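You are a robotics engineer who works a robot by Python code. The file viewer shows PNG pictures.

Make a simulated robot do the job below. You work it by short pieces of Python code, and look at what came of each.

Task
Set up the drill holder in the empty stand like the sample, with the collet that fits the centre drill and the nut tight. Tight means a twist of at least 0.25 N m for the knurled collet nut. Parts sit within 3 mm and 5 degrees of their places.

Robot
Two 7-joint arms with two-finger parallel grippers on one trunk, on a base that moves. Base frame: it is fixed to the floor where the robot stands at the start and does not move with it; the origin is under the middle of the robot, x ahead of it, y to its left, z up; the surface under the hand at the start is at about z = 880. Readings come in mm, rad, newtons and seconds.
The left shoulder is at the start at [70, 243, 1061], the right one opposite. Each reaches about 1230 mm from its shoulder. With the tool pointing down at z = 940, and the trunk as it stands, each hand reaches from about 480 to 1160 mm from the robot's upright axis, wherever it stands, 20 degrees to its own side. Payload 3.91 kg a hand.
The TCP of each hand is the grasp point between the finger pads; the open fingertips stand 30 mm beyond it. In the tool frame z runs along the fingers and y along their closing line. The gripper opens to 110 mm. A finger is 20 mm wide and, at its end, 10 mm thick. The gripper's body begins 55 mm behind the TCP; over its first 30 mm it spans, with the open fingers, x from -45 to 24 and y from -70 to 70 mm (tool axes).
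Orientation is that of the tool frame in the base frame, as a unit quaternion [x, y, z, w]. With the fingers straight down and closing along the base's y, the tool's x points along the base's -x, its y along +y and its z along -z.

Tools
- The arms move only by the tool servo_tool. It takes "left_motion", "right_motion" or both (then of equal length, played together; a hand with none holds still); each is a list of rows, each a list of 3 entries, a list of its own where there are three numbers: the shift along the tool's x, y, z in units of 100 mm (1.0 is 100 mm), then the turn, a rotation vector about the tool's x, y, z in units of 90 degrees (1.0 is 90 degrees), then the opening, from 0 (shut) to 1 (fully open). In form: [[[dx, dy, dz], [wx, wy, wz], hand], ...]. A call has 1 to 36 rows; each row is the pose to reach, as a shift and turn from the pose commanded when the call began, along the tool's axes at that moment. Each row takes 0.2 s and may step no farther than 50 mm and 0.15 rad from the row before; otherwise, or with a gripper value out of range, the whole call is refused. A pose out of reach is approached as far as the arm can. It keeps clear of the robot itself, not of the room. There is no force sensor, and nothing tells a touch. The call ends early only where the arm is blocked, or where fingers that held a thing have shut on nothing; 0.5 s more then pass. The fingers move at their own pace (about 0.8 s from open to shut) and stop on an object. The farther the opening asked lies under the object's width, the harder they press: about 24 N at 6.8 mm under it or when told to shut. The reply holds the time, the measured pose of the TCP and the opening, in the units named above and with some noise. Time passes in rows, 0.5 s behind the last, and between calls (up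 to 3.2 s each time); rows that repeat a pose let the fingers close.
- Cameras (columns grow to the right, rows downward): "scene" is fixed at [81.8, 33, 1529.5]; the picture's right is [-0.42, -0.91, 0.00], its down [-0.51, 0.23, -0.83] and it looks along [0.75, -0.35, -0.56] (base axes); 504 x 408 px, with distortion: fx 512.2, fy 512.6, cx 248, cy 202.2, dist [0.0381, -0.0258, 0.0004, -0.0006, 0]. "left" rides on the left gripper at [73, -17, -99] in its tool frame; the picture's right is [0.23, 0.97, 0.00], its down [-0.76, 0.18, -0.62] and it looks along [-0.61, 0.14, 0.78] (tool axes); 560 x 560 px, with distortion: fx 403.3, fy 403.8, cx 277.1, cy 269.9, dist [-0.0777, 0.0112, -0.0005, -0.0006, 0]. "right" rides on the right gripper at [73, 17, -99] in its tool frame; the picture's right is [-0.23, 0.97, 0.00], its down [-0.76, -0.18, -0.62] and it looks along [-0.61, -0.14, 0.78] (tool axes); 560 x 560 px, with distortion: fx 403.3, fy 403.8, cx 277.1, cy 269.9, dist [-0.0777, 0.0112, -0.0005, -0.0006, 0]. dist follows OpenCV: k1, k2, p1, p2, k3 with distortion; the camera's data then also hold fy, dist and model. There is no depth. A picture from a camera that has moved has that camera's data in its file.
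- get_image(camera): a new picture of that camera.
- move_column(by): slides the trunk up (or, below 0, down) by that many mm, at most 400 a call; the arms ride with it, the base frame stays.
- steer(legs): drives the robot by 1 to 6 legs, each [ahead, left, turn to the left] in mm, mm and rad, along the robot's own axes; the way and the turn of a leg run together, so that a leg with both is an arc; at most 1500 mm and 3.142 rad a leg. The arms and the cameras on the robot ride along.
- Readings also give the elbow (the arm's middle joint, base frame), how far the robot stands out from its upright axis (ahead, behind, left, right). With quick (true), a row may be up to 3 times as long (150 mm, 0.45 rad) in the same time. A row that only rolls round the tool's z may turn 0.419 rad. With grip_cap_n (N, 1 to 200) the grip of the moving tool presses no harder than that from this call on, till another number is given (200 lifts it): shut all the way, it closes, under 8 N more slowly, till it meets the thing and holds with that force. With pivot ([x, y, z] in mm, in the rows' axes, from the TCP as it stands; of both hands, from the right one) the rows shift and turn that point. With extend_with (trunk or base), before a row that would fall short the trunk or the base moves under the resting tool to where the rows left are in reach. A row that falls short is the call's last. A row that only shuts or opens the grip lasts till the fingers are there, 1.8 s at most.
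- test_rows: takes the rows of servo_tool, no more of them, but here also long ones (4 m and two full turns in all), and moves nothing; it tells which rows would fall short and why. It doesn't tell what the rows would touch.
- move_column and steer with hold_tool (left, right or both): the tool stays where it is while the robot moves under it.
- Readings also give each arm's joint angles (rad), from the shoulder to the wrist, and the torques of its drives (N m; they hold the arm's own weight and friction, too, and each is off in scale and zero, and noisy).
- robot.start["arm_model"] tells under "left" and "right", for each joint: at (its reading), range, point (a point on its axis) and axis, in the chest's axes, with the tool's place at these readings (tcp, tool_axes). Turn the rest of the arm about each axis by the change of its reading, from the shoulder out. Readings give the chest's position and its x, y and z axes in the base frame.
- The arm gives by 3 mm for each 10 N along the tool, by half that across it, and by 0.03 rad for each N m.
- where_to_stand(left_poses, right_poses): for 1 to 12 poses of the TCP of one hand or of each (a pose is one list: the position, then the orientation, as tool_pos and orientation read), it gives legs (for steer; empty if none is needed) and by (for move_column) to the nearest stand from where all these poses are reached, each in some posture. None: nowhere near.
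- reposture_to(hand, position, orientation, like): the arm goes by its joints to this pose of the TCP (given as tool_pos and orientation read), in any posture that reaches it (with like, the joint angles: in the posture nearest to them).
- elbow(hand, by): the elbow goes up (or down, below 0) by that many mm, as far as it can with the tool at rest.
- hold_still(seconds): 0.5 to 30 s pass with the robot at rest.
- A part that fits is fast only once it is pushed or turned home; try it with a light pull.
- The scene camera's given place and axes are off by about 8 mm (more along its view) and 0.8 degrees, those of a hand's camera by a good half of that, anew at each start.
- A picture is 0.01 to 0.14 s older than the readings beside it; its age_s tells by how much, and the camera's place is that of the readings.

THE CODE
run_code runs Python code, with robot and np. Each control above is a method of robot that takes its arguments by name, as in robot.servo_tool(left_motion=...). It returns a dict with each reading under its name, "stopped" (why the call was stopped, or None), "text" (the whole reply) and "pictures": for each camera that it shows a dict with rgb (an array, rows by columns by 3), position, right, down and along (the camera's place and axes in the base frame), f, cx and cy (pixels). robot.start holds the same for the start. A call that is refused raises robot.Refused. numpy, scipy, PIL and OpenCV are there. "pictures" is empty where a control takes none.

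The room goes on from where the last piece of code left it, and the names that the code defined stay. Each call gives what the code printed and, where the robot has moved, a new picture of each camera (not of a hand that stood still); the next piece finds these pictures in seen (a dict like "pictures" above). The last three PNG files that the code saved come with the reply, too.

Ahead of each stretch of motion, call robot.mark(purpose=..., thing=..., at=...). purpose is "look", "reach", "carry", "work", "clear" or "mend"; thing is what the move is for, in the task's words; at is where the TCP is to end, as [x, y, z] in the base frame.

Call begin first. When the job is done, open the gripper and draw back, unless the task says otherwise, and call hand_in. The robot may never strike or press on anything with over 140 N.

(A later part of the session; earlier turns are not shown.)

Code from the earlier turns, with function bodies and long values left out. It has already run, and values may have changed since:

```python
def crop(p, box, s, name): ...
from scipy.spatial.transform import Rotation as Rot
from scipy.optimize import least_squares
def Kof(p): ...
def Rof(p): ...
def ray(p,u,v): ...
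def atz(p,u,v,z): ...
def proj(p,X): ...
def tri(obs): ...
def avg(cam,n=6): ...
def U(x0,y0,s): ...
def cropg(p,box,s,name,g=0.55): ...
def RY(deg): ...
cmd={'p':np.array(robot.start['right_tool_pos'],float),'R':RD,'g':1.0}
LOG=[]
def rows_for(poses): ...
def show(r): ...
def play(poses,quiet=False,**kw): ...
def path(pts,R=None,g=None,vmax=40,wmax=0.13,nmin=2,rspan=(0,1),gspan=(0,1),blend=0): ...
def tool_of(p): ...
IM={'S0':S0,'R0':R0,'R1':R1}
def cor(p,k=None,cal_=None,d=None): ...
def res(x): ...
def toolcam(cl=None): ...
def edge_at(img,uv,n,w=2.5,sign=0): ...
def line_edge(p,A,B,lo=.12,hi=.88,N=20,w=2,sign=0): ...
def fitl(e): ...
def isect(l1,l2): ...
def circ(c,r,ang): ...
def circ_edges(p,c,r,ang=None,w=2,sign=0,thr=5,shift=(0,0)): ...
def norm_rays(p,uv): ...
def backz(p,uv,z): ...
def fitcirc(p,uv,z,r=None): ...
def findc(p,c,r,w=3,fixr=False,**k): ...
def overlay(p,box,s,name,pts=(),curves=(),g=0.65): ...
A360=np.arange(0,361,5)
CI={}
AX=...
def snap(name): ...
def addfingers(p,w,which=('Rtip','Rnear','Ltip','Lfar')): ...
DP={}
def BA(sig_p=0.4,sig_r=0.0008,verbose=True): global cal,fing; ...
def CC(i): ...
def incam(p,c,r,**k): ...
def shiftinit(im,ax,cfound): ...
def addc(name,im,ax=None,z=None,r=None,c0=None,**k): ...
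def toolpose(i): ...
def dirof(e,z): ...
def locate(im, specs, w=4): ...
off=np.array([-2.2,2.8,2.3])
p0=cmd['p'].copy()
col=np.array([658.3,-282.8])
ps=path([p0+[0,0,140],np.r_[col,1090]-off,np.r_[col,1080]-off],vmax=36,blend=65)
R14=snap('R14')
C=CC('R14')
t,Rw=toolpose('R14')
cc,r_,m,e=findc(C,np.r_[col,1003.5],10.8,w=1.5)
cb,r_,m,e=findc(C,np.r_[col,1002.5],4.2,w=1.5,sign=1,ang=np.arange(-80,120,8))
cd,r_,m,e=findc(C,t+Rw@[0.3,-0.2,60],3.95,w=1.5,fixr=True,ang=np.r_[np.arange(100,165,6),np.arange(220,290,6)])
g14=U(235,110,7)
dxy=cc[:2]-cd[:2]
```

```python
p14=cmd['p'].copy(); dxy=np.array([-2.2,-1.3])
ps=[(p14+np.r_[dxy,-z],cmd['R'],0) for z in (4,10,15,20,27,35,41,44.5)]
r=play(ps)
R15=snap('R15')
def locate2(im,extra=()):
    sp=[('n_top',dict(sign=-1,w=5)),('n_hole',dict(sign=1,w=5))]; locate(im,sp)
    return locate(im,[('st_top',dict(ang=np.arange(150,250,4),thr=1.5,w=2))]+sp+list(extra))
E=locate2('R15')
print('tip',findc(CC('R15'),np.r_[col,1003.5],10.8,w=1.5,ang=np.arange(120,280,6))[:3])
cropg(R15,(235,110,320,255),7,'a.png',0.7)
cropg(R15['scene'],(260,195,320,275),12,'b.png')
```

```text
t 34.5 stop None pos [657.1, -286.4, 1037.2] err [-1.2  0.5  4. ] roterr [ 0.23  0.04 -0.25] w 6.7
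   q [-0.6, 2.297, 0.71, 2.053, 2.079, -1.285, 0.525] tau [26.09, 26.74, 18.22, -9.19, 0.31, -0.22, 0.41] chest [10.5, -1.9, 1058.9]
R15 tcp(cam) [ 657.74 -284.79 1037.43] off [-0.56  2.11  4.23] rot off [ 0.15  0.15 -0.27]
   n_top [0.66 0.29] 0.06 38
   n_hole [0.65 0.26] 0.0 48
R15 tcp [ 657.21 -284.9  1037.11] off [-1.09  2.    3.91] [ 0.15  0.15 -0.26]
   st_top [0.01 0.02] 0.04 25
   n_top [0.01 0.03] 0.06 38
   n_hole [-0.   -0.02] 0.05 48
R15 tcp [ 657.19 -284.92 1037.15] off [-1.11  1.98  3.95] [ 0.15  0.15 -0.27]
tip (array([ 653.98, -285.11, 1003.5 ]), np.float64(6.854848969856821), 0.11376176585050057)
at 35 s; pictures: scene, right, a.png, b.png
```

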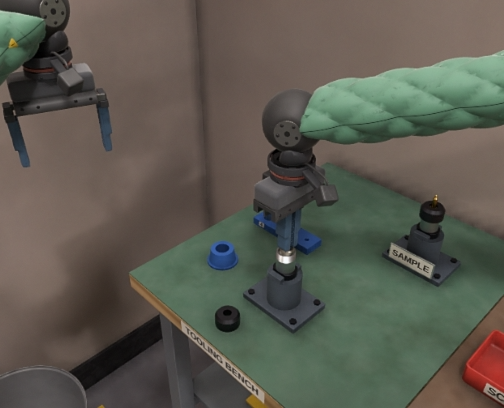

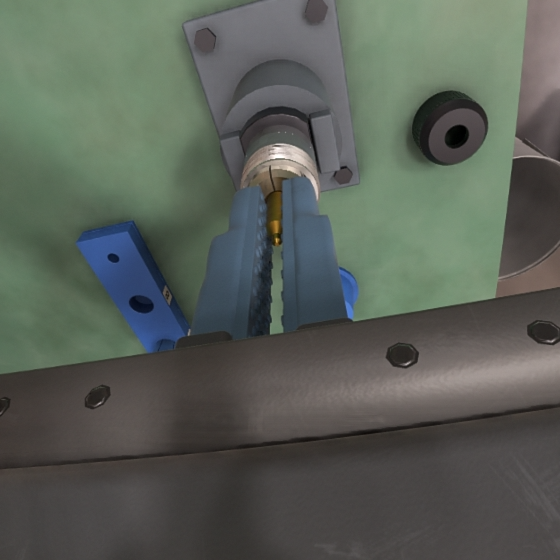

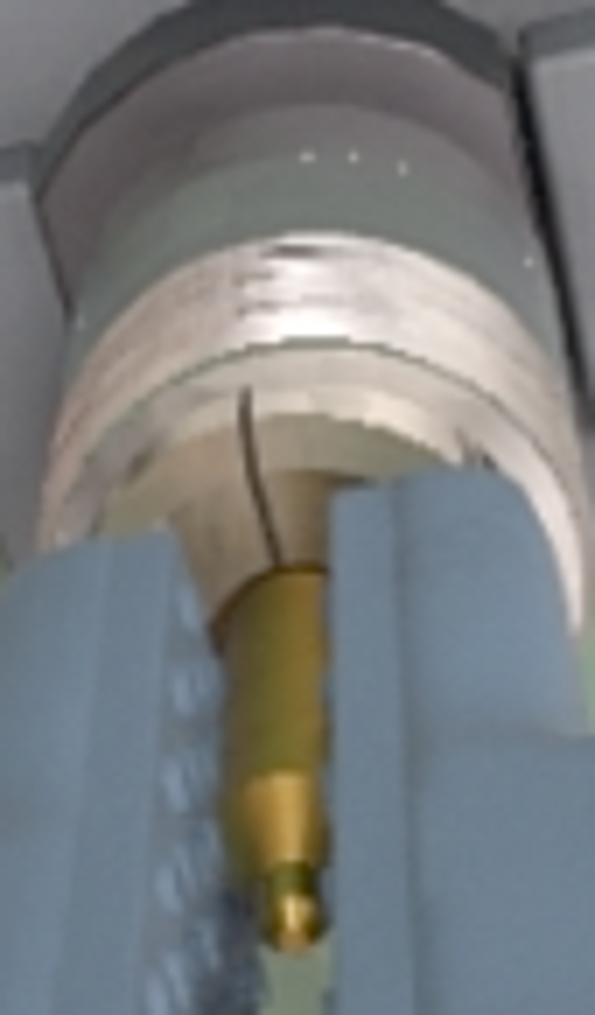

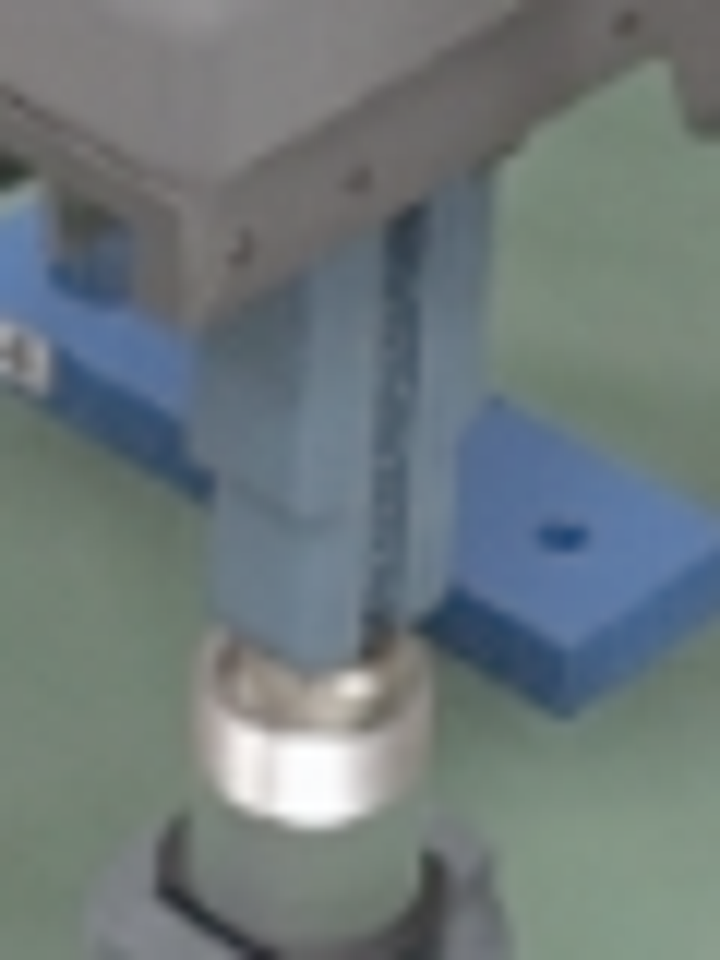

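```python
robot.mark(purpose='clear',thing='centre drill',at=[658,-283,1075])
p=cmd['p'].copy()
r=play([(p,cmd['R'],0.25),(p+[0.5,1,12],cmd['R'],0.3),(p+[0.5,1,38],cmd['R'],0.4)])
R16=snap('R16')
robot.mark(purpose='reach',thing='knurled collet nut',at=[656,-176,913])
off=np.array([-1.3,3.0,2.8])
r=play(path([np.r_[AX['nut'],1078]-off,np.r_[AX['nut'],945]-off],RY(42),g=0.56,blend=50,vmax=38,rspan=(0.05,0.8)))
R17=snap('R17')
E=locate2('R16')
cropg(R16,(225,90,330,240),7,'a.png',0.7)
cropg(R17['scene'],(200,195,330,335),6,'b.png')
E=locate('R17',[('n_top',dict(sign=-1,w=7)),('n_hole',dict(sign=1,w=7))])
overlay(R17,(180,100,400,280),4,'c.png',E)
```

```text
t 35.9 stop None pos [657.0, -284.5, 1073.8] err [-1.8  1.4  2.6] roterr [ 0.21  0.15 -0.25] w 43.8
   q [-0.562, 2.3, 0.728, 2.028, 2.126, -1.333, 0.504] tau [28.33, 28.87, 22.92, -12.27, -0.06, -0.16, 0.18] chest [10.4, -2.0, 1058.7]
R16 tcp(cam) [ 655.18 -285.29 1072.5 ] off [-3.62  0.61  1.3 ] rot off [ 0.26  0.18 -0.26]
t 38.5 stop None pos [657.1, -176.1, 945.1] err [0.31 2.96 2.9 ] roterr [ 0.17  0.19 -0.06] w 60.6
   q [-0.848, 2.428, 0.853, 2.096, 1.953, -1.161, 0.377] tau [33.58, 16.36, 23.38, -10.35, 0.15, -0.03, 0.24] chest [11.3, -1.5, 1060.6]
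R17 tcp(cam) [ 655.23 -176.7   942.64] off [-1.56  2.36  0.44] rot off [ 0.17  0.15 -0.09]
   n_top [-0.79 -1.25] 0.06 43
   n_hole [-0.84 -1.32] 0.06 48
R16 tcp [ 655.74 -284.4  1073.21] off [-3.06  1.5   2.01] [ 0.29  0.17 -0.27]
   st_top [-0.07  0.08] 0.01 25
   n_top [0.01 0.04] 0.07 43
   n_hole [-0.01 -0.01] 0.06 48
R16 tcp [ 655.8  -284.46 1073.33] off [-3.    1.44  2.13] [ 0.29  0.18 -0.25]
   n_top [-0.84 -0.67] 0.04 32
   n_hole [-0.99 -0.74] 0.04 39
R17 tcp [ 655.99 -176.08  943.02] off [-0.8   2.98  0.82] [ 0.18  0.14 -0.09]
at 39 s; pictures: scene, right, a.png, b.png, c.png
```

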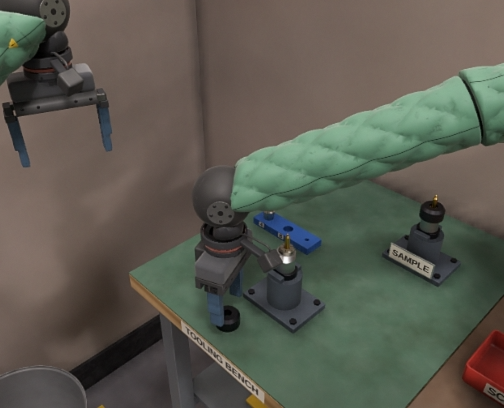

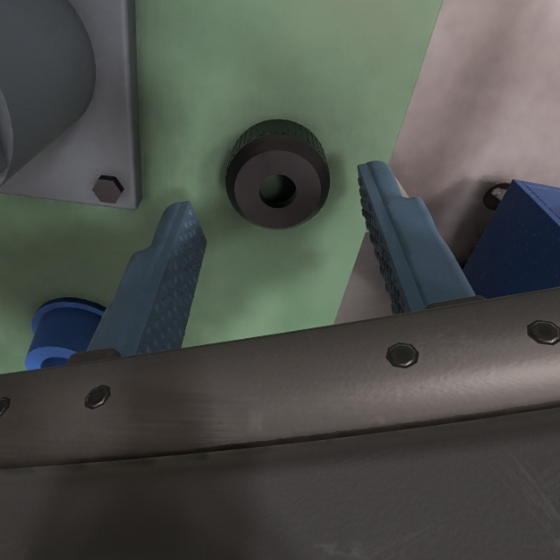

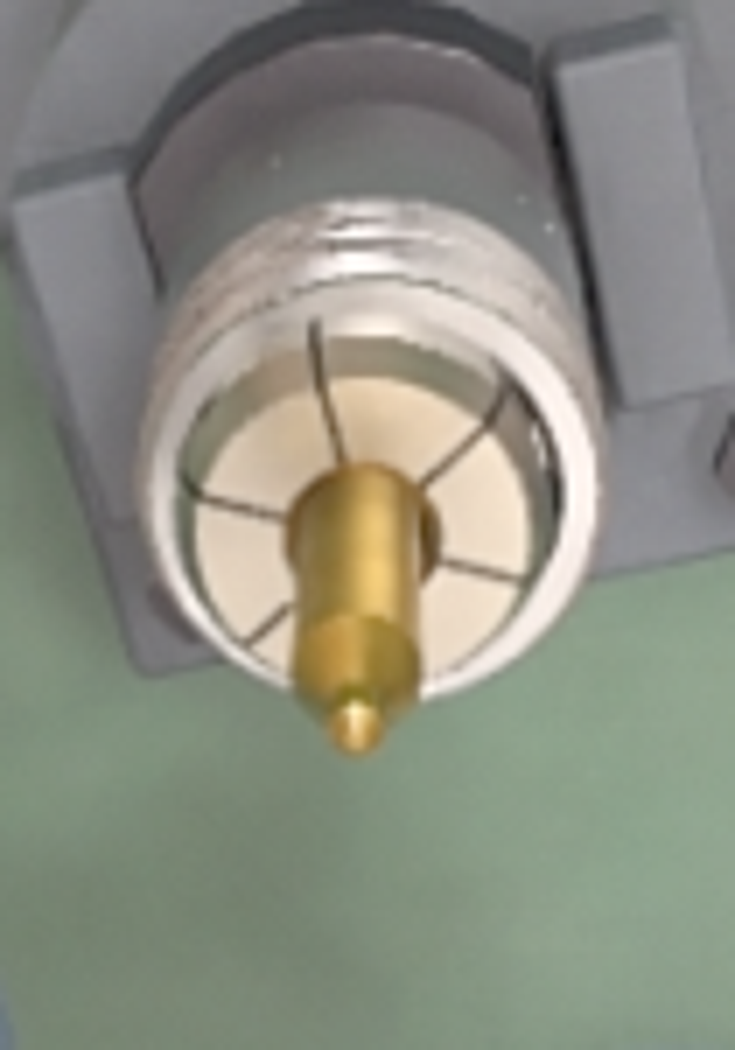

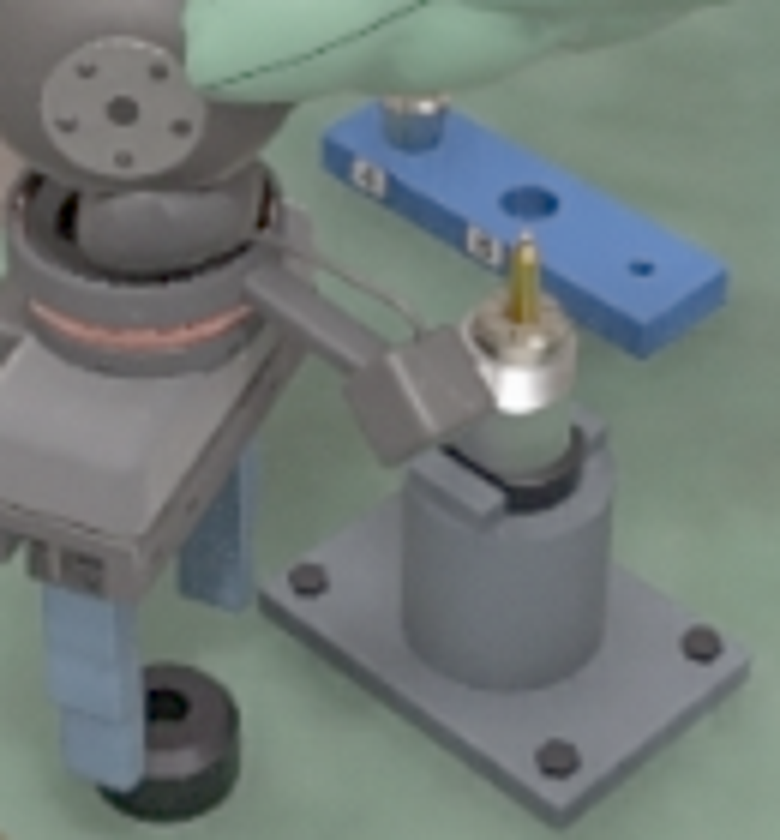

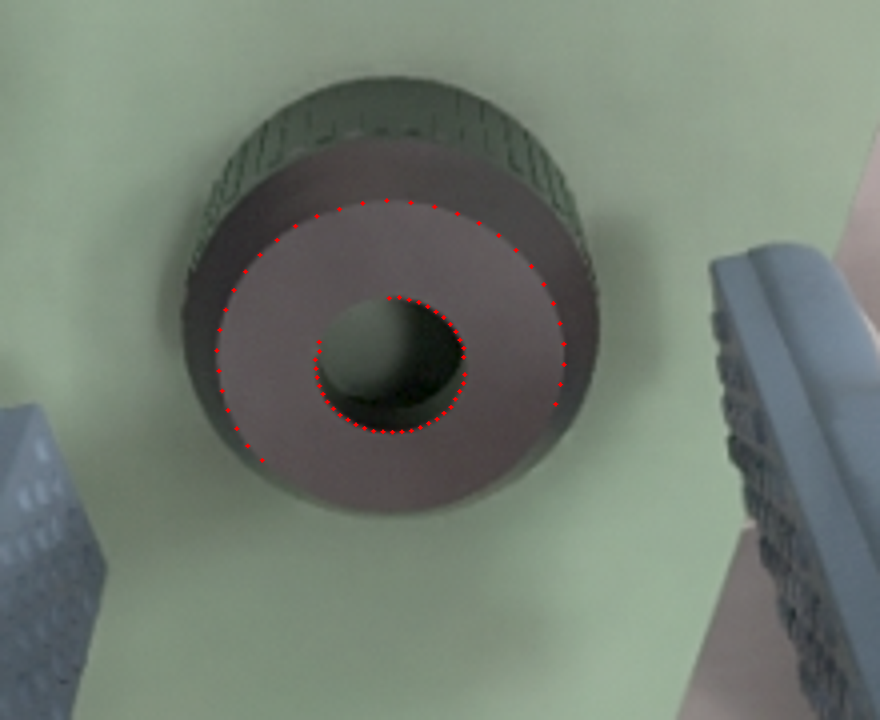

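```python
print('drill tip',tri([(CC('R16'),*U(225,90,7)(354,738)),(cor(R17['scene']),*U(200,195,6)(527,231))]))
print('nut base',[ (z,)+findc(CC('R17'),np.r_[AX['nut'],z],21,ang=np.arange(160,270,5),w=2)[:2] for z in (878,880)])
t,Rw=toolpose('R17'); dd=np.r_[AX['nut'],912.5]-t; print(dd)
ps=path([cmd['p']+dd],g=0.5,vmax=14); ps+=[(ps[-1][0],ps[-1][1],0.0)]
r=play(ps,grip_cap_n=200)
R18=snap('R18')
def nut_in_tool(p,c0=(0,0,11),w=5):
    T=toolcam(); T['rgb']=p['rgb']; c_,r_,m,e=findc(T,c0,17,w=w,ang=np.arange(-110,135,5),thr=2)
    k=CI['n_top']['r']/r_; X=T['position']+(c_-T['position'])*k; print('nut top in tool',c_,round(r_,2),round(m,2),'scaled',X); return X,e
X,e=nut_in_tool(R18)
overlay(R18,(180,120,400,320),4,'a.png',[e])
```

```text
drill tip (array([ 657.88, -284.91, 1030.59]), [0.25, 0.25])
nut base [(878, array([ 655.95, -175.77,  878.  ]), np.float64(21.128562049695656)), (880, array([ 655.11, -176.22,  880.  ]), np.float64(20.835401699553618))]
[ -0.5    0.02 -30.52]
t 40.5 stop None pos [656.3, -178.5, 913.7] err [0.01 0.54 2.02] roterr [ 0.19 -0.17 -0.06] w 41.4
   q [-0.878, 2.436, 0.827, 2.107, 1.909, -1.115, 0.396] tau [34.08, 14.72, 20.38, -9.09, -0.03, -0.43, 0.26] chest [11.0, -1.3, 1060.7]
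R18 tcp(cam) [ 655.5  -176.41  912.03] off [-0.79  2.64  0.35] rot off [ 0.23 -0.07  0.08]
nut top in tool [-0.7  -0.26 11.  ] 17.06 0.04 scaled [-0.32 -0.16 10.4 ]
at 41 s; pictures: scene, right, a.png
```

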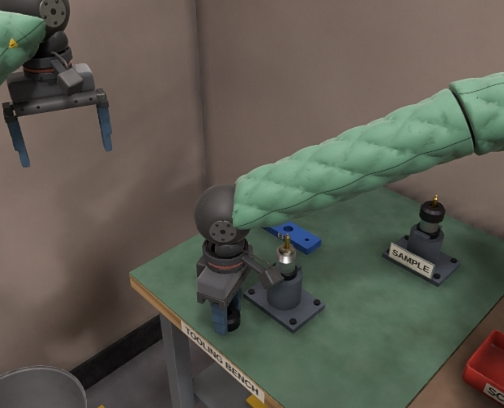

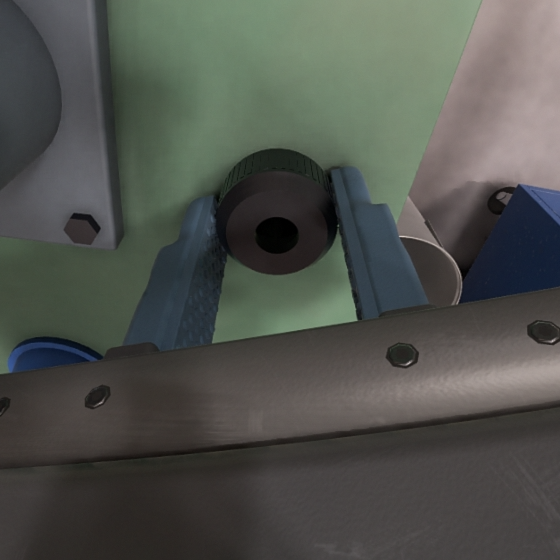

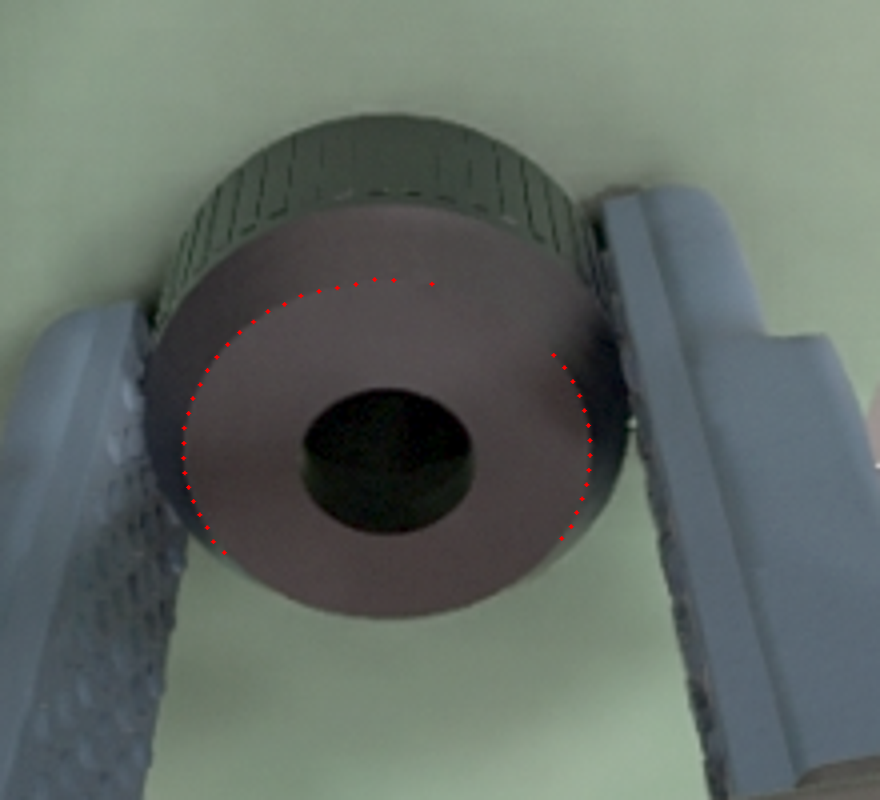

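```python
robot.mark(purpose='carry',thing='knurled collet nut',at=[658,-283,1024])
off=np.array([-1.3,2.7,2.3]); p0=cmd['p'].copy(); hold=np.array([658.2,-283.5])
ps=path([p0+[0,0,185],np.r_[hold,1097]-off,np.r_[hold,1054]-off],RY(110),vmax=36,blend=55,rspan=(0.2,0.92),wmax=0.145)
print(len(ps)); print(np.array([q[0] for q in ps])+off)
r=play(ps)
R19=snap('R19')
overlay(CC('R19'),(130,0,430,300),3,'a.png',[],[circ(np.r_[AX['stand'],948.2],30,A360),circ(np.r_[AX['stand'],891],30.1,A360)])
cropg(R19['scene'],(250,190,330,290),8,'b.png')
```

```text
15
[[ 654.99 -176.34  924.36]
 [ 654.99 -176.34  938.93]
 [ 654.99 -176.34  957.06]
 [ 654.99 -176.34  978.09]
 [ 654.99 -176.34 1001.38]
 [ 654.99 -176.34 1026.28]
 [ 655.   -176.72 1052.14]
 [ 655.22 -183.8  1077.12]
 [ 655.79 -203.08 1093.62]
 [ 656.52 -227.42 1097.91]
 [ 657.22 -250.64 1096.54]
 [ 657.82 -270.94 1091.43]
 [ 658.19 -283.09 1078.93]
 [ 658.2  -283.5  1064.38]
 [ 658.2  -283.5  1054.  ]]
t 44.1 stop None pos [659.0, -284.8, 1053.6] err [-0.5  1.4  1.9] roterr [-0.07 -0.09 -0.05] w 41.4
   q [-0.824, 2.178, 1.044, 2.044, 1.967, -1.491, -0.967] tau [31.74, 25.83, 24.39, -9.64, 0.07, -0.07, 0.27] chest [10.4, -2.4, 1060.6]
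R19 tcp(cam) [ 657.57 -284.79 1053.25] off [-1.93  1.41  1.55] rot off [ 0.05 -0.11 -0.06]
at 44 s; pictures: scene, right, a.png, b.png
```

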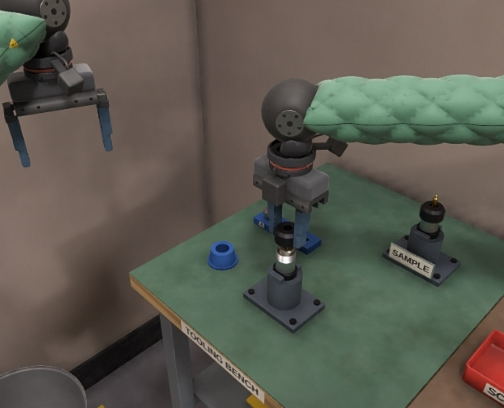

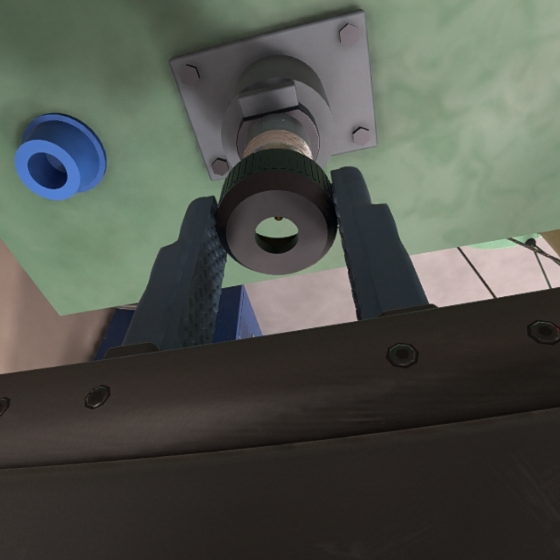

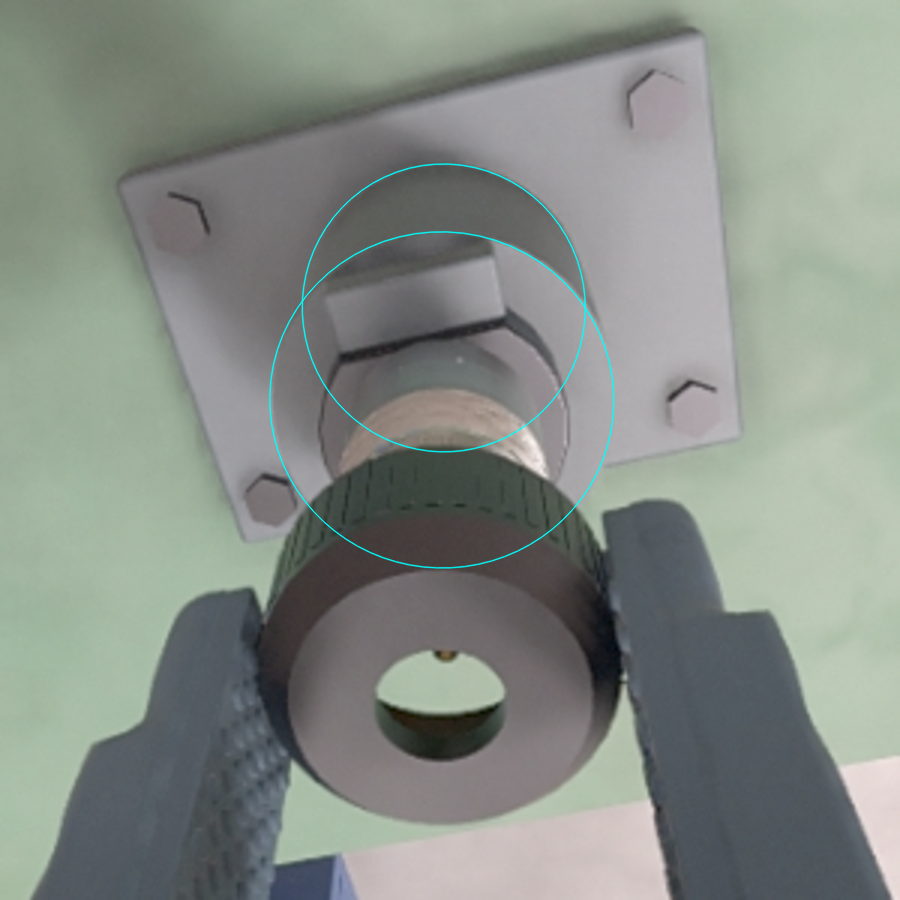

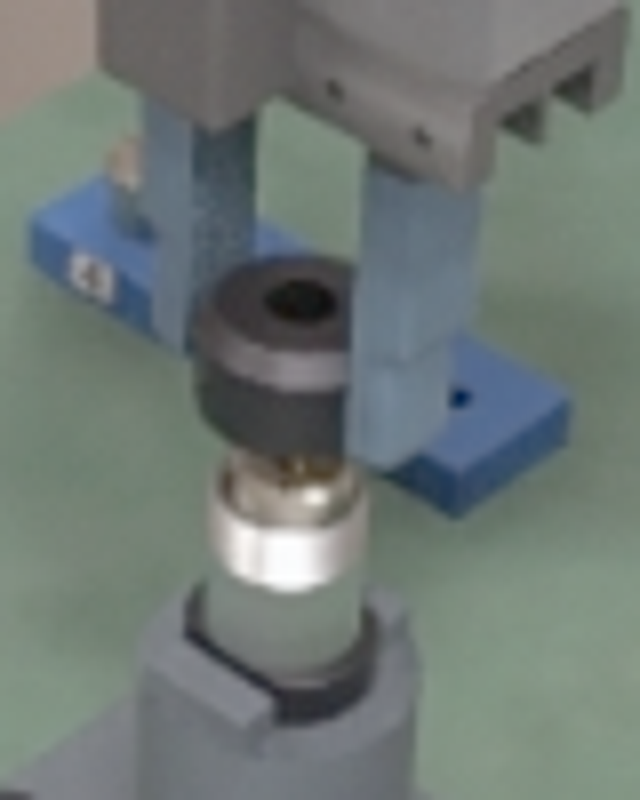

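```python
AX['hs']=hold.copy()
for im in ['R9','R11','R14','R16']:
    for z in (984,986): print(im,z,findc(CC(im),np.r_[hold,z],16,ang=np.arange(135,265,5),w=2)[:3])
    print(im,'rim',findc(CC(im),np.r_[hold,996.3],15.1,ang=np.arange(135,265,5),w=1.2,sign=-1)[:3])
E=locate('R19',[('st_base',dict(ang=np.arange(215,300,5),thr=1.5,w=2.5,sign=1)),('st_top',dict(ang=np.arange(150,250,5),thr=1.5,w=2.5)),('cup_b',dict(ang=np.arange(130,290,5),w=2.5,sign=-1))])
t,Rw=toolpose('R19'); X,e=nut_in_tool(R19); print('nut',t+Rw@X)
for z in (984,986): c_,r_,m,e=findc(CC('R19'),np.r_[hold,z],16,ang=np.arange(225,355,5),w=2.5); print(c_,r_,m)
overlay(R19,(0,30,400,280),3,'a.png',E+[e])
```

```text
R9 984 (array([ 657.59, -283.56,  984.  ]), np.float64(15.729330020555043), 0.09043497986686866)
R9 986 (array([ 656.83, -283.63,  986.  ]), np.float64(15.552952761941272), 0.08521121455170633)
R9 rim (array([ 658.55, -283.51,  996.3 ]), np.float64(15.03369282708478), 0.04206103918869619)
R11 984 (array([ 657.89, -283.46,  984.  ]), np.float64(15.939471616039858), 0.061945146532217166)
R11 986 (array([ 657.15, -283.52,  986.  ]), np.float64(15.84987198012556), 0.06599875904137953)
R11 rim (array([ 658.72, -283.25,  996.3 ]), np.float64(15.165523318055392), 0.06314690133138079)
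R14 984 (array([ 657.4 , -283.55,  984.  ]), np.float64(15.495880826134801), 0.0793505142692732)
R14 986 (array([ 656.78, -283.61,  986.  ]), np.float64(15.424905011048132), 0.05451785825740174)
R14 rim (array([ 658.79, -283.41,  996.3 ]), np.float64(15.220922881695357), 0.04031695321577189)
R16 984 (array([ 657.7 , -283.61,  984.  ]), np.float64(15.80970786077594), 0.043534041632939946)
R16 986 (array([ 656.9 , -283.71,  986.  ]), np.float64(15.635939137560147), 0.039110646979241714)
R16 rim (array([ 658.68, -283.43,  996.3 ]), np.float64(15.131129508467385), 0.04512587052513517)
   st_base [-0.39 -0.11] 0.06 17
   st_top [-41.47 -43.09] 2.38 15
   cup_b [-0.52 -0.12] 0.07 31
R19 tcp [ 658.06 -284.77 1053.22] off [-1.44  1.43  1.52] [ 0.06 -0.12 -0.06]
nut top in tool [-0.7  -0.25 11.  ] 17.06 0.04 scaled [-0.33 -0.16 10.42]
nut [ 658.12 -284.4  1042.8 ]
[ 658.17 -283.74  984.  ] 16.08462398837441 0.04338126143229992
[ 658.26 -284.62  986.  ] 15.89257777737427 0.04143681486127271
at 44 s; pictures: a.png
```

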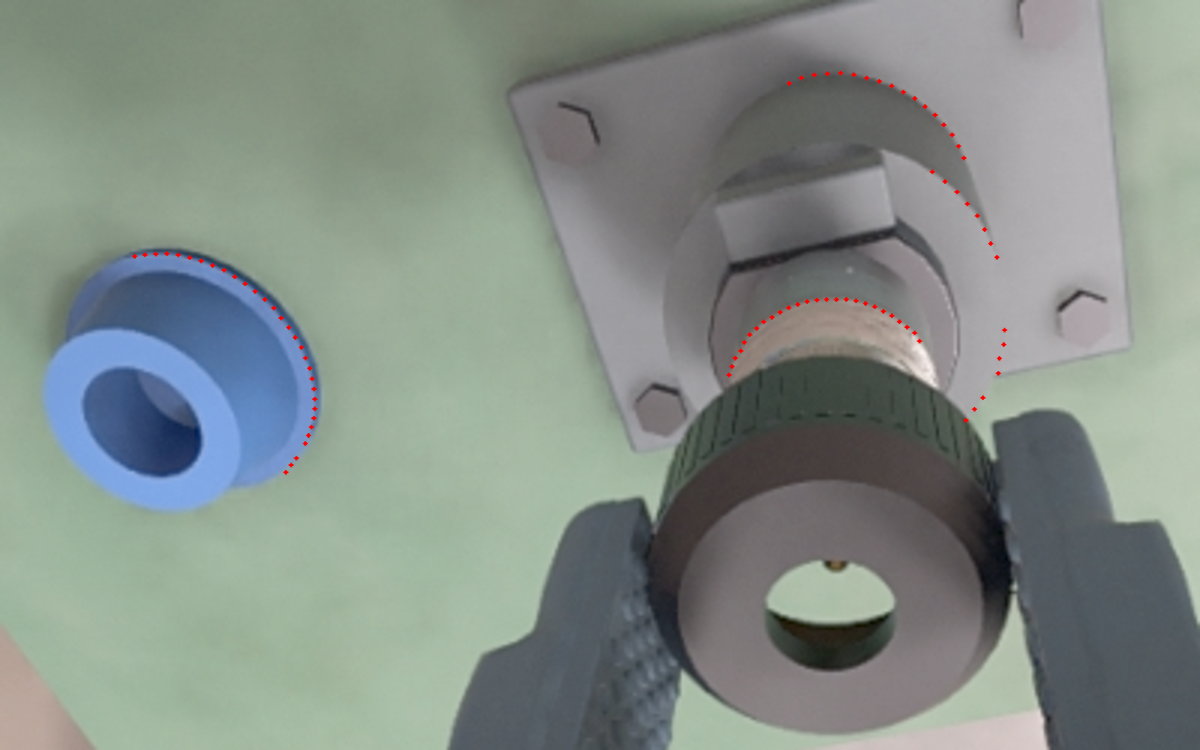

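```python
p19=cmd['p'].copy(); dxy=np.array([0.2,1.2])
ps=[(p19+np.r_[dxy,-z],cmd['R'],0) for z in (5,12,18,22,25,28)]
r=play(ps)
R20=snap('R20')
def loc110(im): return locate(im,[('st_base',dict(ang=np.arange(225,320,5),thr=1.5,w=3.5,sign=1)),('cup_b',dict(ang=np.arange(130,290,5),w=3,sign=-1))])
loc110('R20');E=loc110('R20')
t,Rw=toolpose('R20'); X,e=nut_in_tool(R20); print('nut',t+Rw@X)
overlay(CC('R20'),(0,30,400,300),3,'a.png',E+[e],[circ(np.r_[AX['stand'],948.2],30,A360)])
cropg(R20['scene'],(250,190,330,290),8,'b.png')
print(r['text'])
```

```text
t 45.5 stop None pos [658.3, -283.4, 1026.3] err [-1.4  1.6  2.6] roterr [-0.16 -0.03 -0.05] w 41.4
   q [-0.846, 2.178, 1.018, 2.059, 1.939, -1.452, -0.956] tau [31.43, 24.77, 25.75, -11.77, -0.09, 0.09, 0.34] chest [10.3, -2.4, 1060.6]
R20 tcp(cam) [ 659.17 -284.01 1026.49] off [-0.53  0.99  2.79] rot off [-0.07 -0.1  -0.  ]
   st_base [ 0.56 -1.1 ] 0.05 19
Traceback (most recent call last):
  File "code9", line 19, in findc
    e=circ_edges(p,c,r,w=ww,**k); c,r,m=fitcirc(p,e,c[2],r if fixr else None)
                                        ~~~~~~~^^^^^^^^^^^^^^^^^^^^^^^^^^^^^^
  File "code9", line 13, in fitcirc
    X=backz(p,uv,z)[:,:2]
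      ~~~~~^^^^^^^^
  File "code9", line 11, in backz
    d=norm_rays(p,uv)@Rof(p).T; return p['position']+d*((z-p['position'][2])/d[:,2])[:,None]
      ~~~~~~~~~^^^^^^
  File "code9", line 9, in norm_rays
    n=cv2.undistortPointsIter(np.array(uv,float).reshape(-1,1,2),Kof(p),np.array(p['dist']),None,None,(3,50,1e-9))[:,0]; return np.c_[n,np.ones(len(n))]
      ~~~~~~~~~~~~~~~~~~~~~~~^^^^^^^^^^^^^^^^^^^^^^^^^^^^^^^^^^^^^^^^^^^^^^^^^^^^^^^^^^^^^^^^^^^^^^^^^^^^^^^^^^^^^
cv2.error: OpenCV(4.12.0) /io/opencv/modules/calib3d/src/undistort.dispatch.cpp:347: error: (-215:Assertion failed) CV_IS_MAT(_src) && CV_IS_MAT(_dst) && (_src->rows == 1 || _src->cols == 1) && (_dst->rows == 1 || _dst->cols == 1) && _src->cols + _src->rows - 1 == _dst->rows + _dst->cols - 1 && (CV_MAT_TYPE(_src->type) == CV_32FC2 || CV_MAT_TYPE(_src->type) == CV_64FC2) && (CV_MAT_TYPE(_dst->type) == CV_32FC2 || CV_MAT_TYPE(_dst->type) == CV_64FC2) in function 'cvUndistortPointsInternal'
at 46 s; pictures: scene, right
```

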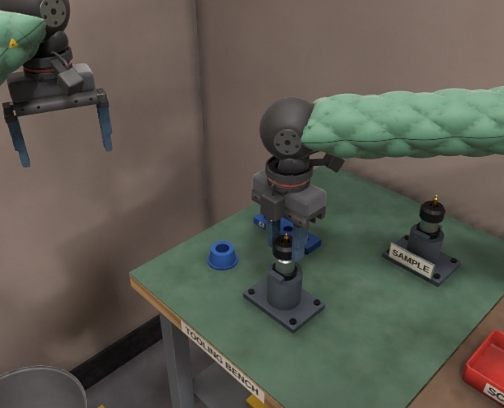

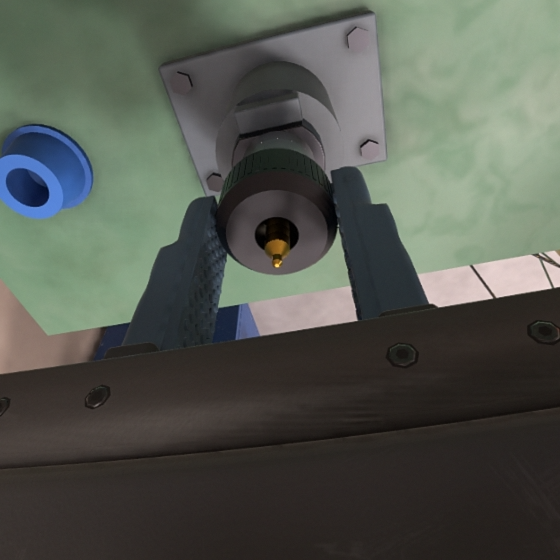

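```python
# edge model of the stand's plate from the located picture R19
C=CC('R19'); k19=U(130,0,3)
cs=[k19(117,184),k19(705,34),k19(743,437),k19(246,543)]
PL=[]
for (A,B,lo,hi,z) in [(k19(122,176),k19(697,27),.1,.9,879),(cs[1],cs[2],.1,.9,889.5),(cs[2],k19(612,466),.15,.85,889.5),(cs[0],cs[3],.1,.9,889.5)]:
    e=line_edge(R19,A,B,lo,hi,w=1.5); X=backz(C,e,z); m_=X.mean(0); d_=np.linalg.svd(X-m_)[2][0]; s_=(X-m_)@d_; PL.append((m_+d_*s_.min(),m_+d_*s_.max()))
for (A,B,z) in [(k19(340,354),k19(505,318),956),(k19(495,255),k19(505,318),956),(k19(326,295),k19(495,255),956)]:
    e=line_edge(R19,A,B,.15,.85,w=1.2); X=backz(C,e,z); m_=X.mean(0); d_=np.linalg.svd(X-m_)[2][0]; s_=(X-m_)@d_; PL.append((m_+d_*s_.min(),m_+d_*s_.max()))
c_,r_,m,e=findc(C,np.r_[AX['cup'],914],22,w=3,ang=np.arange(0,140,5)); print(c_,r_,m)
AX['cupt']=c_[:2]; CI['cup_t']={'ax':'cupt','z':914,'r':r_,'obs':{}}
def locate3(im,circs=(('st_base',np.arange(225,320,5),1),('cup_b',np.arange(170,280,5),-1),('cup_t',np.arange(60,140,5),0)),lines=None):
    p=IM[im]; d=np.zeros(6); lines=PL if lines is None else lines
    for w in (5,2.5,1.2):
        P=cor(p,d=d); oc=[(CI[n],circ_edges(P,np.r_[AX[CI[n]['ax']],CI[n]['z']],CI[n]['r'],ang,w,sg,1.5)) for n,ang,sg in circs]
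        ol=[(A,B,line_edge(p,*proj(P,[A,B]),0,1,w=w)) for A,B in lines]
        ins=lambda e:e[(e>3).all(1)&(e<556).all(1)]
        oc=[(c,ins(e)) for c,e in oc if len(ins(e))>2]; ol=[(A,B,ins(e)) for A,B,e in ol if len(ins(e))>2]
        def res(d):
            P=cor(p,d=d); o=[d/np.r_[1,1,1,[0.0015]*3]]
            for c,e in oc:
                X=backz(P,e,c['z']); o.append((np.linalg.norm(X[:,:2]-AX[c['ax']],axis=1)-c['r'])*403/((X-P['position'])@P['along'])/0.5)
            for A,B,e in ol:
                l=np.cross(A-P['position'],B-A)@Rof(P); o.append(norm_rays(P,e)@l/np.linalg.norm(l[:2])*403/0.5)
            return np.concatenate(o)
        s=least_squares(res,d,loss='cauchy' if w<3 else 'soft_l1',x_scale='jac'); d=s.x
    DP[im]=d; t,Rw=toolpose(im); print(im,'tcp',t,'off',t-p['cmd']['p'],(Rot.from_matrix(Rw)*p['cmd']['R'].inv()).as_rotvec(degrees=True),'med',np.median(np.abs(s.fun)).round(2))
    return [e for c,e in oc]+[e for A,B,e in ol]
locate3('R19');E=locate3('R20')
t,Rw=toolpose('R20'); X,e=nut_in_tool(R20); print('nut',t+Rw@X)
overlay(CC('R20'),(0,0,400,300),3,'a.png',E+[e])
cropg(R20['scene'],(250,190,330,290),8,'b.png')
print(r['text'])
```

```text
Traceback (most recent call last):
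  File "code9", line 19, in findc
    e=circ_edges(p,c,r,w=ww,**k); c,r,m=fitcirc(p,e,c[2],r if fixr else None)
                                        ~~~~~~~^^^^^^^^^^^^^^^^^^^^^^^^^^^^^^
  File "code9", line 13, in fitcirc
    X=backz(p,uv,z)[:,:2]
      ~~~~~^^^^^^^^
  File "code9", line 11, in backz
    d=norm_rays(p,uv)@Rof(p).T; return p['position']+d*((z-p['position'][2])/d[:,2])[:,None]
      ~~~~~~~~~^^^^^^
  File "code9", line 9, in norm_rays
    n=cv2.undistortPointsIter(np.array(uv,float).reshape(-1,1,2),Kof(p),np.array(p['dist']),None,None,(3,50,1e-9))[:,0]; return np.c_[n,np.ones(len(n))]
      ~~~~~~~~~~~~~~~~~~~~~~~^^^^^^^^^^^^^^^^^^^^^^^^^^^^^^^^^^^^^^^^^^^^^^^^^^^^^^^^^^^^^^^^^^^^^^^^^^^^^^^^^^^^^
cv2.error: OpenCV(4.12.0) /io/opencv/modules/calib3d/src/undistort.dispatch.cpp:347: error: (-215:Assertion failed) CV_IS_MAT(_src) && CV_IS_MAT(_dst) && (_src->rows == 1 || _src->cols == 1) && (_dst->rows == 1 || _dst->cols == 1) && _src->cols + _src->rows - 1 == _dst->rows + _dst->cols - 1 && (CV_MAT_TYPE(_src->type) == CV_32FC2 || CV_MAT_TYPE(_src->type) == CV_64FC2) && (CV_MAT_TYPE(_dst->type) == CV_32FC2 || CV_MAT_TYPE(_dst->type) == CV_64FC2) in function 'cvUndistortPointsInternal'
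at 46 s; pictures: none, as the robot has not moved
```

```python
k3=U(0,30,3); pts=np.array([k3(45,385),k3(122,329),k3(241,455),k3(172,511),k3(200,368),k3(85,470)])
for z in (910,914,918): print(fitcirc(C,pts,z))
zs=np.arange(905,925,0.5); zc=zs[np.argmin([np.linalg.norm(fitcirc(C,pts,z)[0][:2]-AX['cup']) for z in zs])]
c_,r_,m=fitcirc(C,pts,zc); c_,r_,m,e=findc(C,c_,r_,w=1.5); print(c_,r_,m)
AX['cupt']=c_[:2]; CI['cup_t']={'ax':'cupt','z':zc,'r':r_,'obs':{}}
def locate3(im,circs=(('st_base',np.arange(225,320,5),1),('cup_t',np.arange(0,360,10),0)),lines=None):
    p=IM[im]; d=np.zeros(6); lines=PL if lines is None else lines
    for w in (5,2.5,1.2):
        P=cor(p,d=d); oc=[(CI[n],circ_edges(P,np.r_[AX[CI[n]['ax']],CI[n]['z']],CI[n]['r'],ang,w,sg,1.5)) for n,ang,sg in circs]
        ol=[(A,B,line_edge(p,*proj(P,[A,B]),0,1,w=w)) for A,B in lines]
        ins=lambda e:e[(e>3).all(1)&(e<556).all(1)]
        oc=[(c,ins(e)) for c,e in oc if len(ins(e))>2]; ol=[(A,B,ins(e)) for A,B,e in ol if len(ins(e))>2]
        def res(d):
            P=cor(p,d=d); o=[d/np.r_[1,1,1,[0.0015]*3]]
            for c,e in oc:
                X=backz(P,e,c['z']); o.append((np.linalg.norm(X[:,:2]-AX[c['ax']],axis=1)-c['r'])*403/((X-P['position'])@P['along'])/0.5)
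            for A,B,e in ol:
                l=np.cross(A-P['position'],B-A)@Rof(P); o.append(norm_rays(P,e)@l/np.linalg.norm(l[:2])*403/0.5)
            return np.concatenate(o)
        s=least_squares(res,d,loss='cauchy' if w<3 else 'soft_l1',x_scale='jac'); d=s.x
    DP[im]=d; t,Rw=toolpose(im); print(im,'tcp',t,'off',t-p['cmd']['p'],(Rot.from_matrix(Rw)*p['cmd']['R'].inv()).as_rotvec(degrees=True),'med',np.median(np.abs(s.fun)).round(2))
    return [e for c,e in oc]+[e for A,B,e in ol]
locate3('R19');E=locate3('R20')
t,Rw=toolpose('R20'); X,e=nut_in_tool(R20); print('nut',t+Rw@X)
overlay(CC('R20'),(0,0,400,300),3,'a.png',E+[e])
cropg(R20['scene'],(250,190,330,290),8,'b.png')
print(r['text'])
```

```text
(array([ 807.28, -229.61,  910.  ]), np.float64(21.846692783973495), 0.1366096377310697)
(array([ 804.98, -231.72,  914.  ]), np.float64(21.49001903835603), 0.1348907234011616)
(array([ 802.67, -233.83,  918.  ]), np.float64(21.133305295057074), 0.13321279181792534)
[ 808.3  -228.83  908.5 ] 21.9801371105751 0.031186153964172902
R19 tcp [ 658.09 -284.76 1053.26] off [-1.41  1.44  1.56] [ 0.05 -0.12 -0.05] med 0.19
R20 tcp [ 659.21 -283.07 1026.16] off [-0.49  1.93  2.46] [-0.    0.13  0.01] med 0.28
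nut top in tool [-0.69 -0.25 11.  ] 17.06 0.03 scaled [-0.3  -0.16 10.39]
nut [ 659.23 -282.73 1015.76]
time: 45.5
left_tool_pos: [839.8, 3.8, 1178.5]
left_orientation: [0.0, 1.0, 0.002, -0.001]
left_gripper_width: 110.1
left_joint angles: [1.778, 0.346, -1.269, 1.367, -1.452, 1.965, -2.068]
left_joint torques: [75.27, 1.35, 18.72, -4.87, 0.17, 0.15, 0.3]
left_elbow: [578.8, 394.1, 1177.2]
right_tool_pos: [658.3, -283.4, 1026.3]
right_orientation: [0.819, -0.574, 0.001, 0.001]
right_gripper_width: 41.4
right_joint angles: [-0.846, 2.178, 1.018, 2.059, 1.939, -1.452, -0.956]
right_joint torques: [31.43, 24.77, 25.75, -11.77, -0.09, 0.09, 0.34]
right_elbow: [336.6, -668.2, 1268.0]
right joints allow a turn about the tool's z of: [4.189, -2.094]
trunk travel left (down, up): [-506.0, 434.0]
robot x, y, heading: [-0.0, -0.2, -0.001]
stands out: [903.0, 270.0, 484.0, 766.0]
chest position: [10.3, -2.4, 1060.6]
chest axes: [[1.0, 0.0, -0.0099], [0.0001, 1.0, 0.0025], [0.0099, -0.0025, 0.9999]]
at 46 s; pictures: a.png, b.png
```

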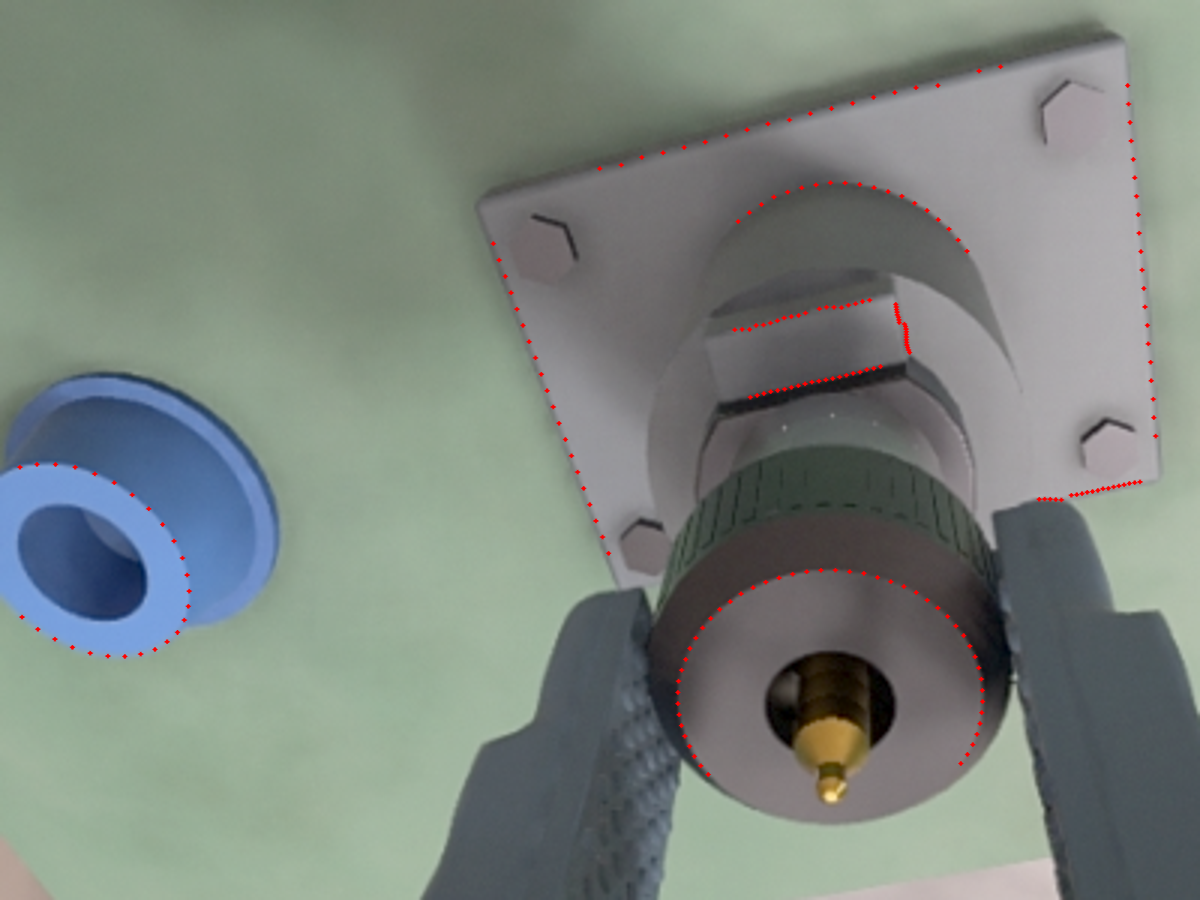

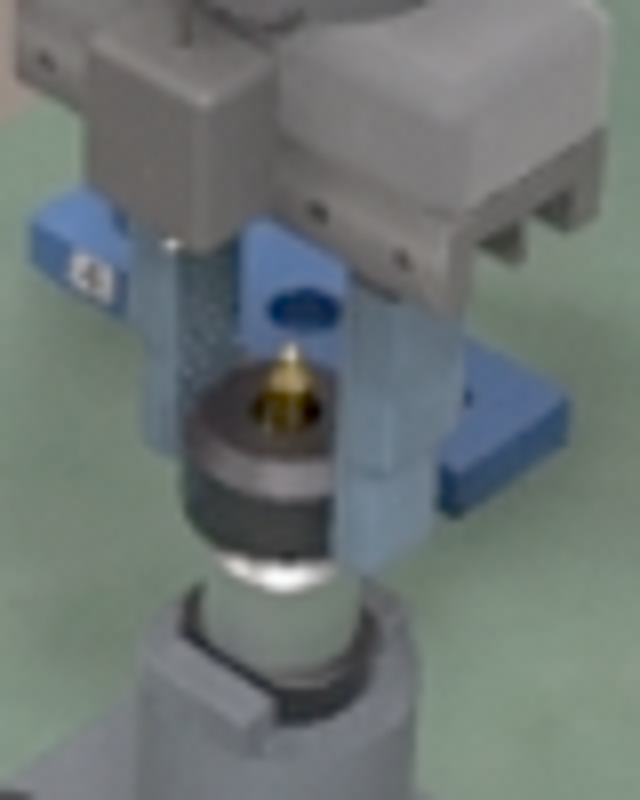

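```python
p20=cmd['p'].copy()
r=play([(p20+[-0.4,-0.2,-z],cmd['R'],0) for z in (2.5,5)])
R21=snap('R21');E=locate3('R21')
t,Rw=toolpose('R21'); X,e=nut_in_tool(R21); print('nut',t+Rw@X)
```

```text
t 46.2 stop None pos [658.9, -283.7, 1025.2] err [-0.4  1.5  6.5] roterr [-0.   -0.   -0.05] w 41.4
   q [-0.848, 2.176, 1.016, 2.059, 1.937, -1.449, -0.958] tau [24.84, 22.53, 19.13, -7.48, -0.21, 0.04, 0.12] chest [9.8, -1.0, 1060.4]
R21 tcp(cam) [ 658.89 -283.31 1025.32] off [-0.41  1.89  6.62] rot off [ 0.11 -0.13  0.03]
R21 tcp [ 659.07 -283.16 1025.46] off [-0.23  2.04  6.76] [0.06 0.19 0.09] med 0.27
nut top in tool [-0.61 -0.26 11.  ] 17.06 0.03 scaled [-0.23 -0.16 10.41]
nut [ 659.11 -282.88 1015.05]
at 46 s; pictures: scene
```

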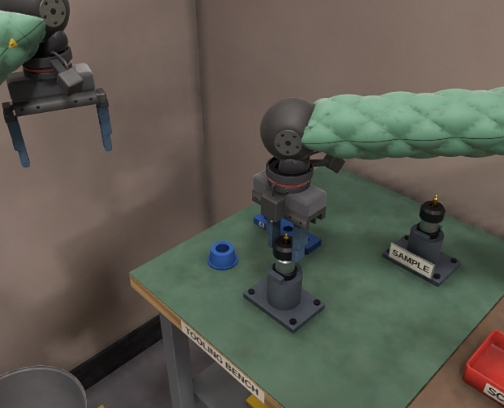

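```python
robot.mark(purpose='work',thing='knurled collet nut',at=[658,-283,1019])
yaw=110.
def roll(to,step=0.38,g=None,ease=True):
    global yaw
    n=int(np.ceil(abs(np.radians(to-yaw))/step)); w=np.ones(n+1 if ease and n>2 else n)
    if ease and n>2: w[0]=w[-1]=0.5
    ys=yaw+(to-yaw)*np.cumsum(w)/w.sum(); y0=yaw
    g=cmd['g'] if g is None else g
    return [[[0,0,0],[0,0,float(-(y-y0)/90)],g] for y in ys]
def playrows(rows,**kw):
    global yaw
    r=robot.servo_tool(right_motion=rows,**kw); l=rows[-1]
    cmd['p']=cmd['p']+cmd['R'].apply(np.array(l[0])*100); yaw-=l[1][2]*90; cmd['R']=RY(yaw); cmd['g']=l[2]; LOG.append((dict(cmd),r)); show(r)
    print('   yaw',round(yaw,1),r.get("right joints allow a turn about the tool's z of"))
    if r['stopped']: print(r['text'])
    return r
rows=roll(-110); print(robot.test_rows(right_motion=rows)['text'])
r=playrows(rows)
R22=snap('R22'); X,e=nut_in_tool(R22)
cropg(R22['scene'],(250,190,330,290),8,'b.png')
overlay(CC('R22'),(130,0,430,300),3,'a.png',[e],[circ(np.r_[AX['stand'],948.2],30,A360),circ(np.r_[AX['stand'],891],30.1,A360)])
```

```text
every row is in reach
t 49.1 stop None pos [658.1, -284.1, 1024.3] err [-1.2  1.1  5.6] roterr [ 0.16 -0.03  0.05] w 41.5
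   q [-0.538, 2.374, 0.583, 2.059, 2.133, -1.176, 2.74] tau [27.6, 24.79, 16.3, -11.57, -0.42, 0.33, 0.32] chest [10.4, -1.6, 1060.5]
   yaw -110.0 [0.349, -5.934]
R22 tcp(cam) [ 657.9  -283.73 1024.03] off [-1.4   1.47  5.33] rot off [ 0.06 -0.   -0.06]
nut top in tool [-0.7  -0.24 11.  ] 17.07 0.03 scaled [-0.25 -0.13 10.3 ]
at 49 s; pictures: scene, right, b.png, a.png
```

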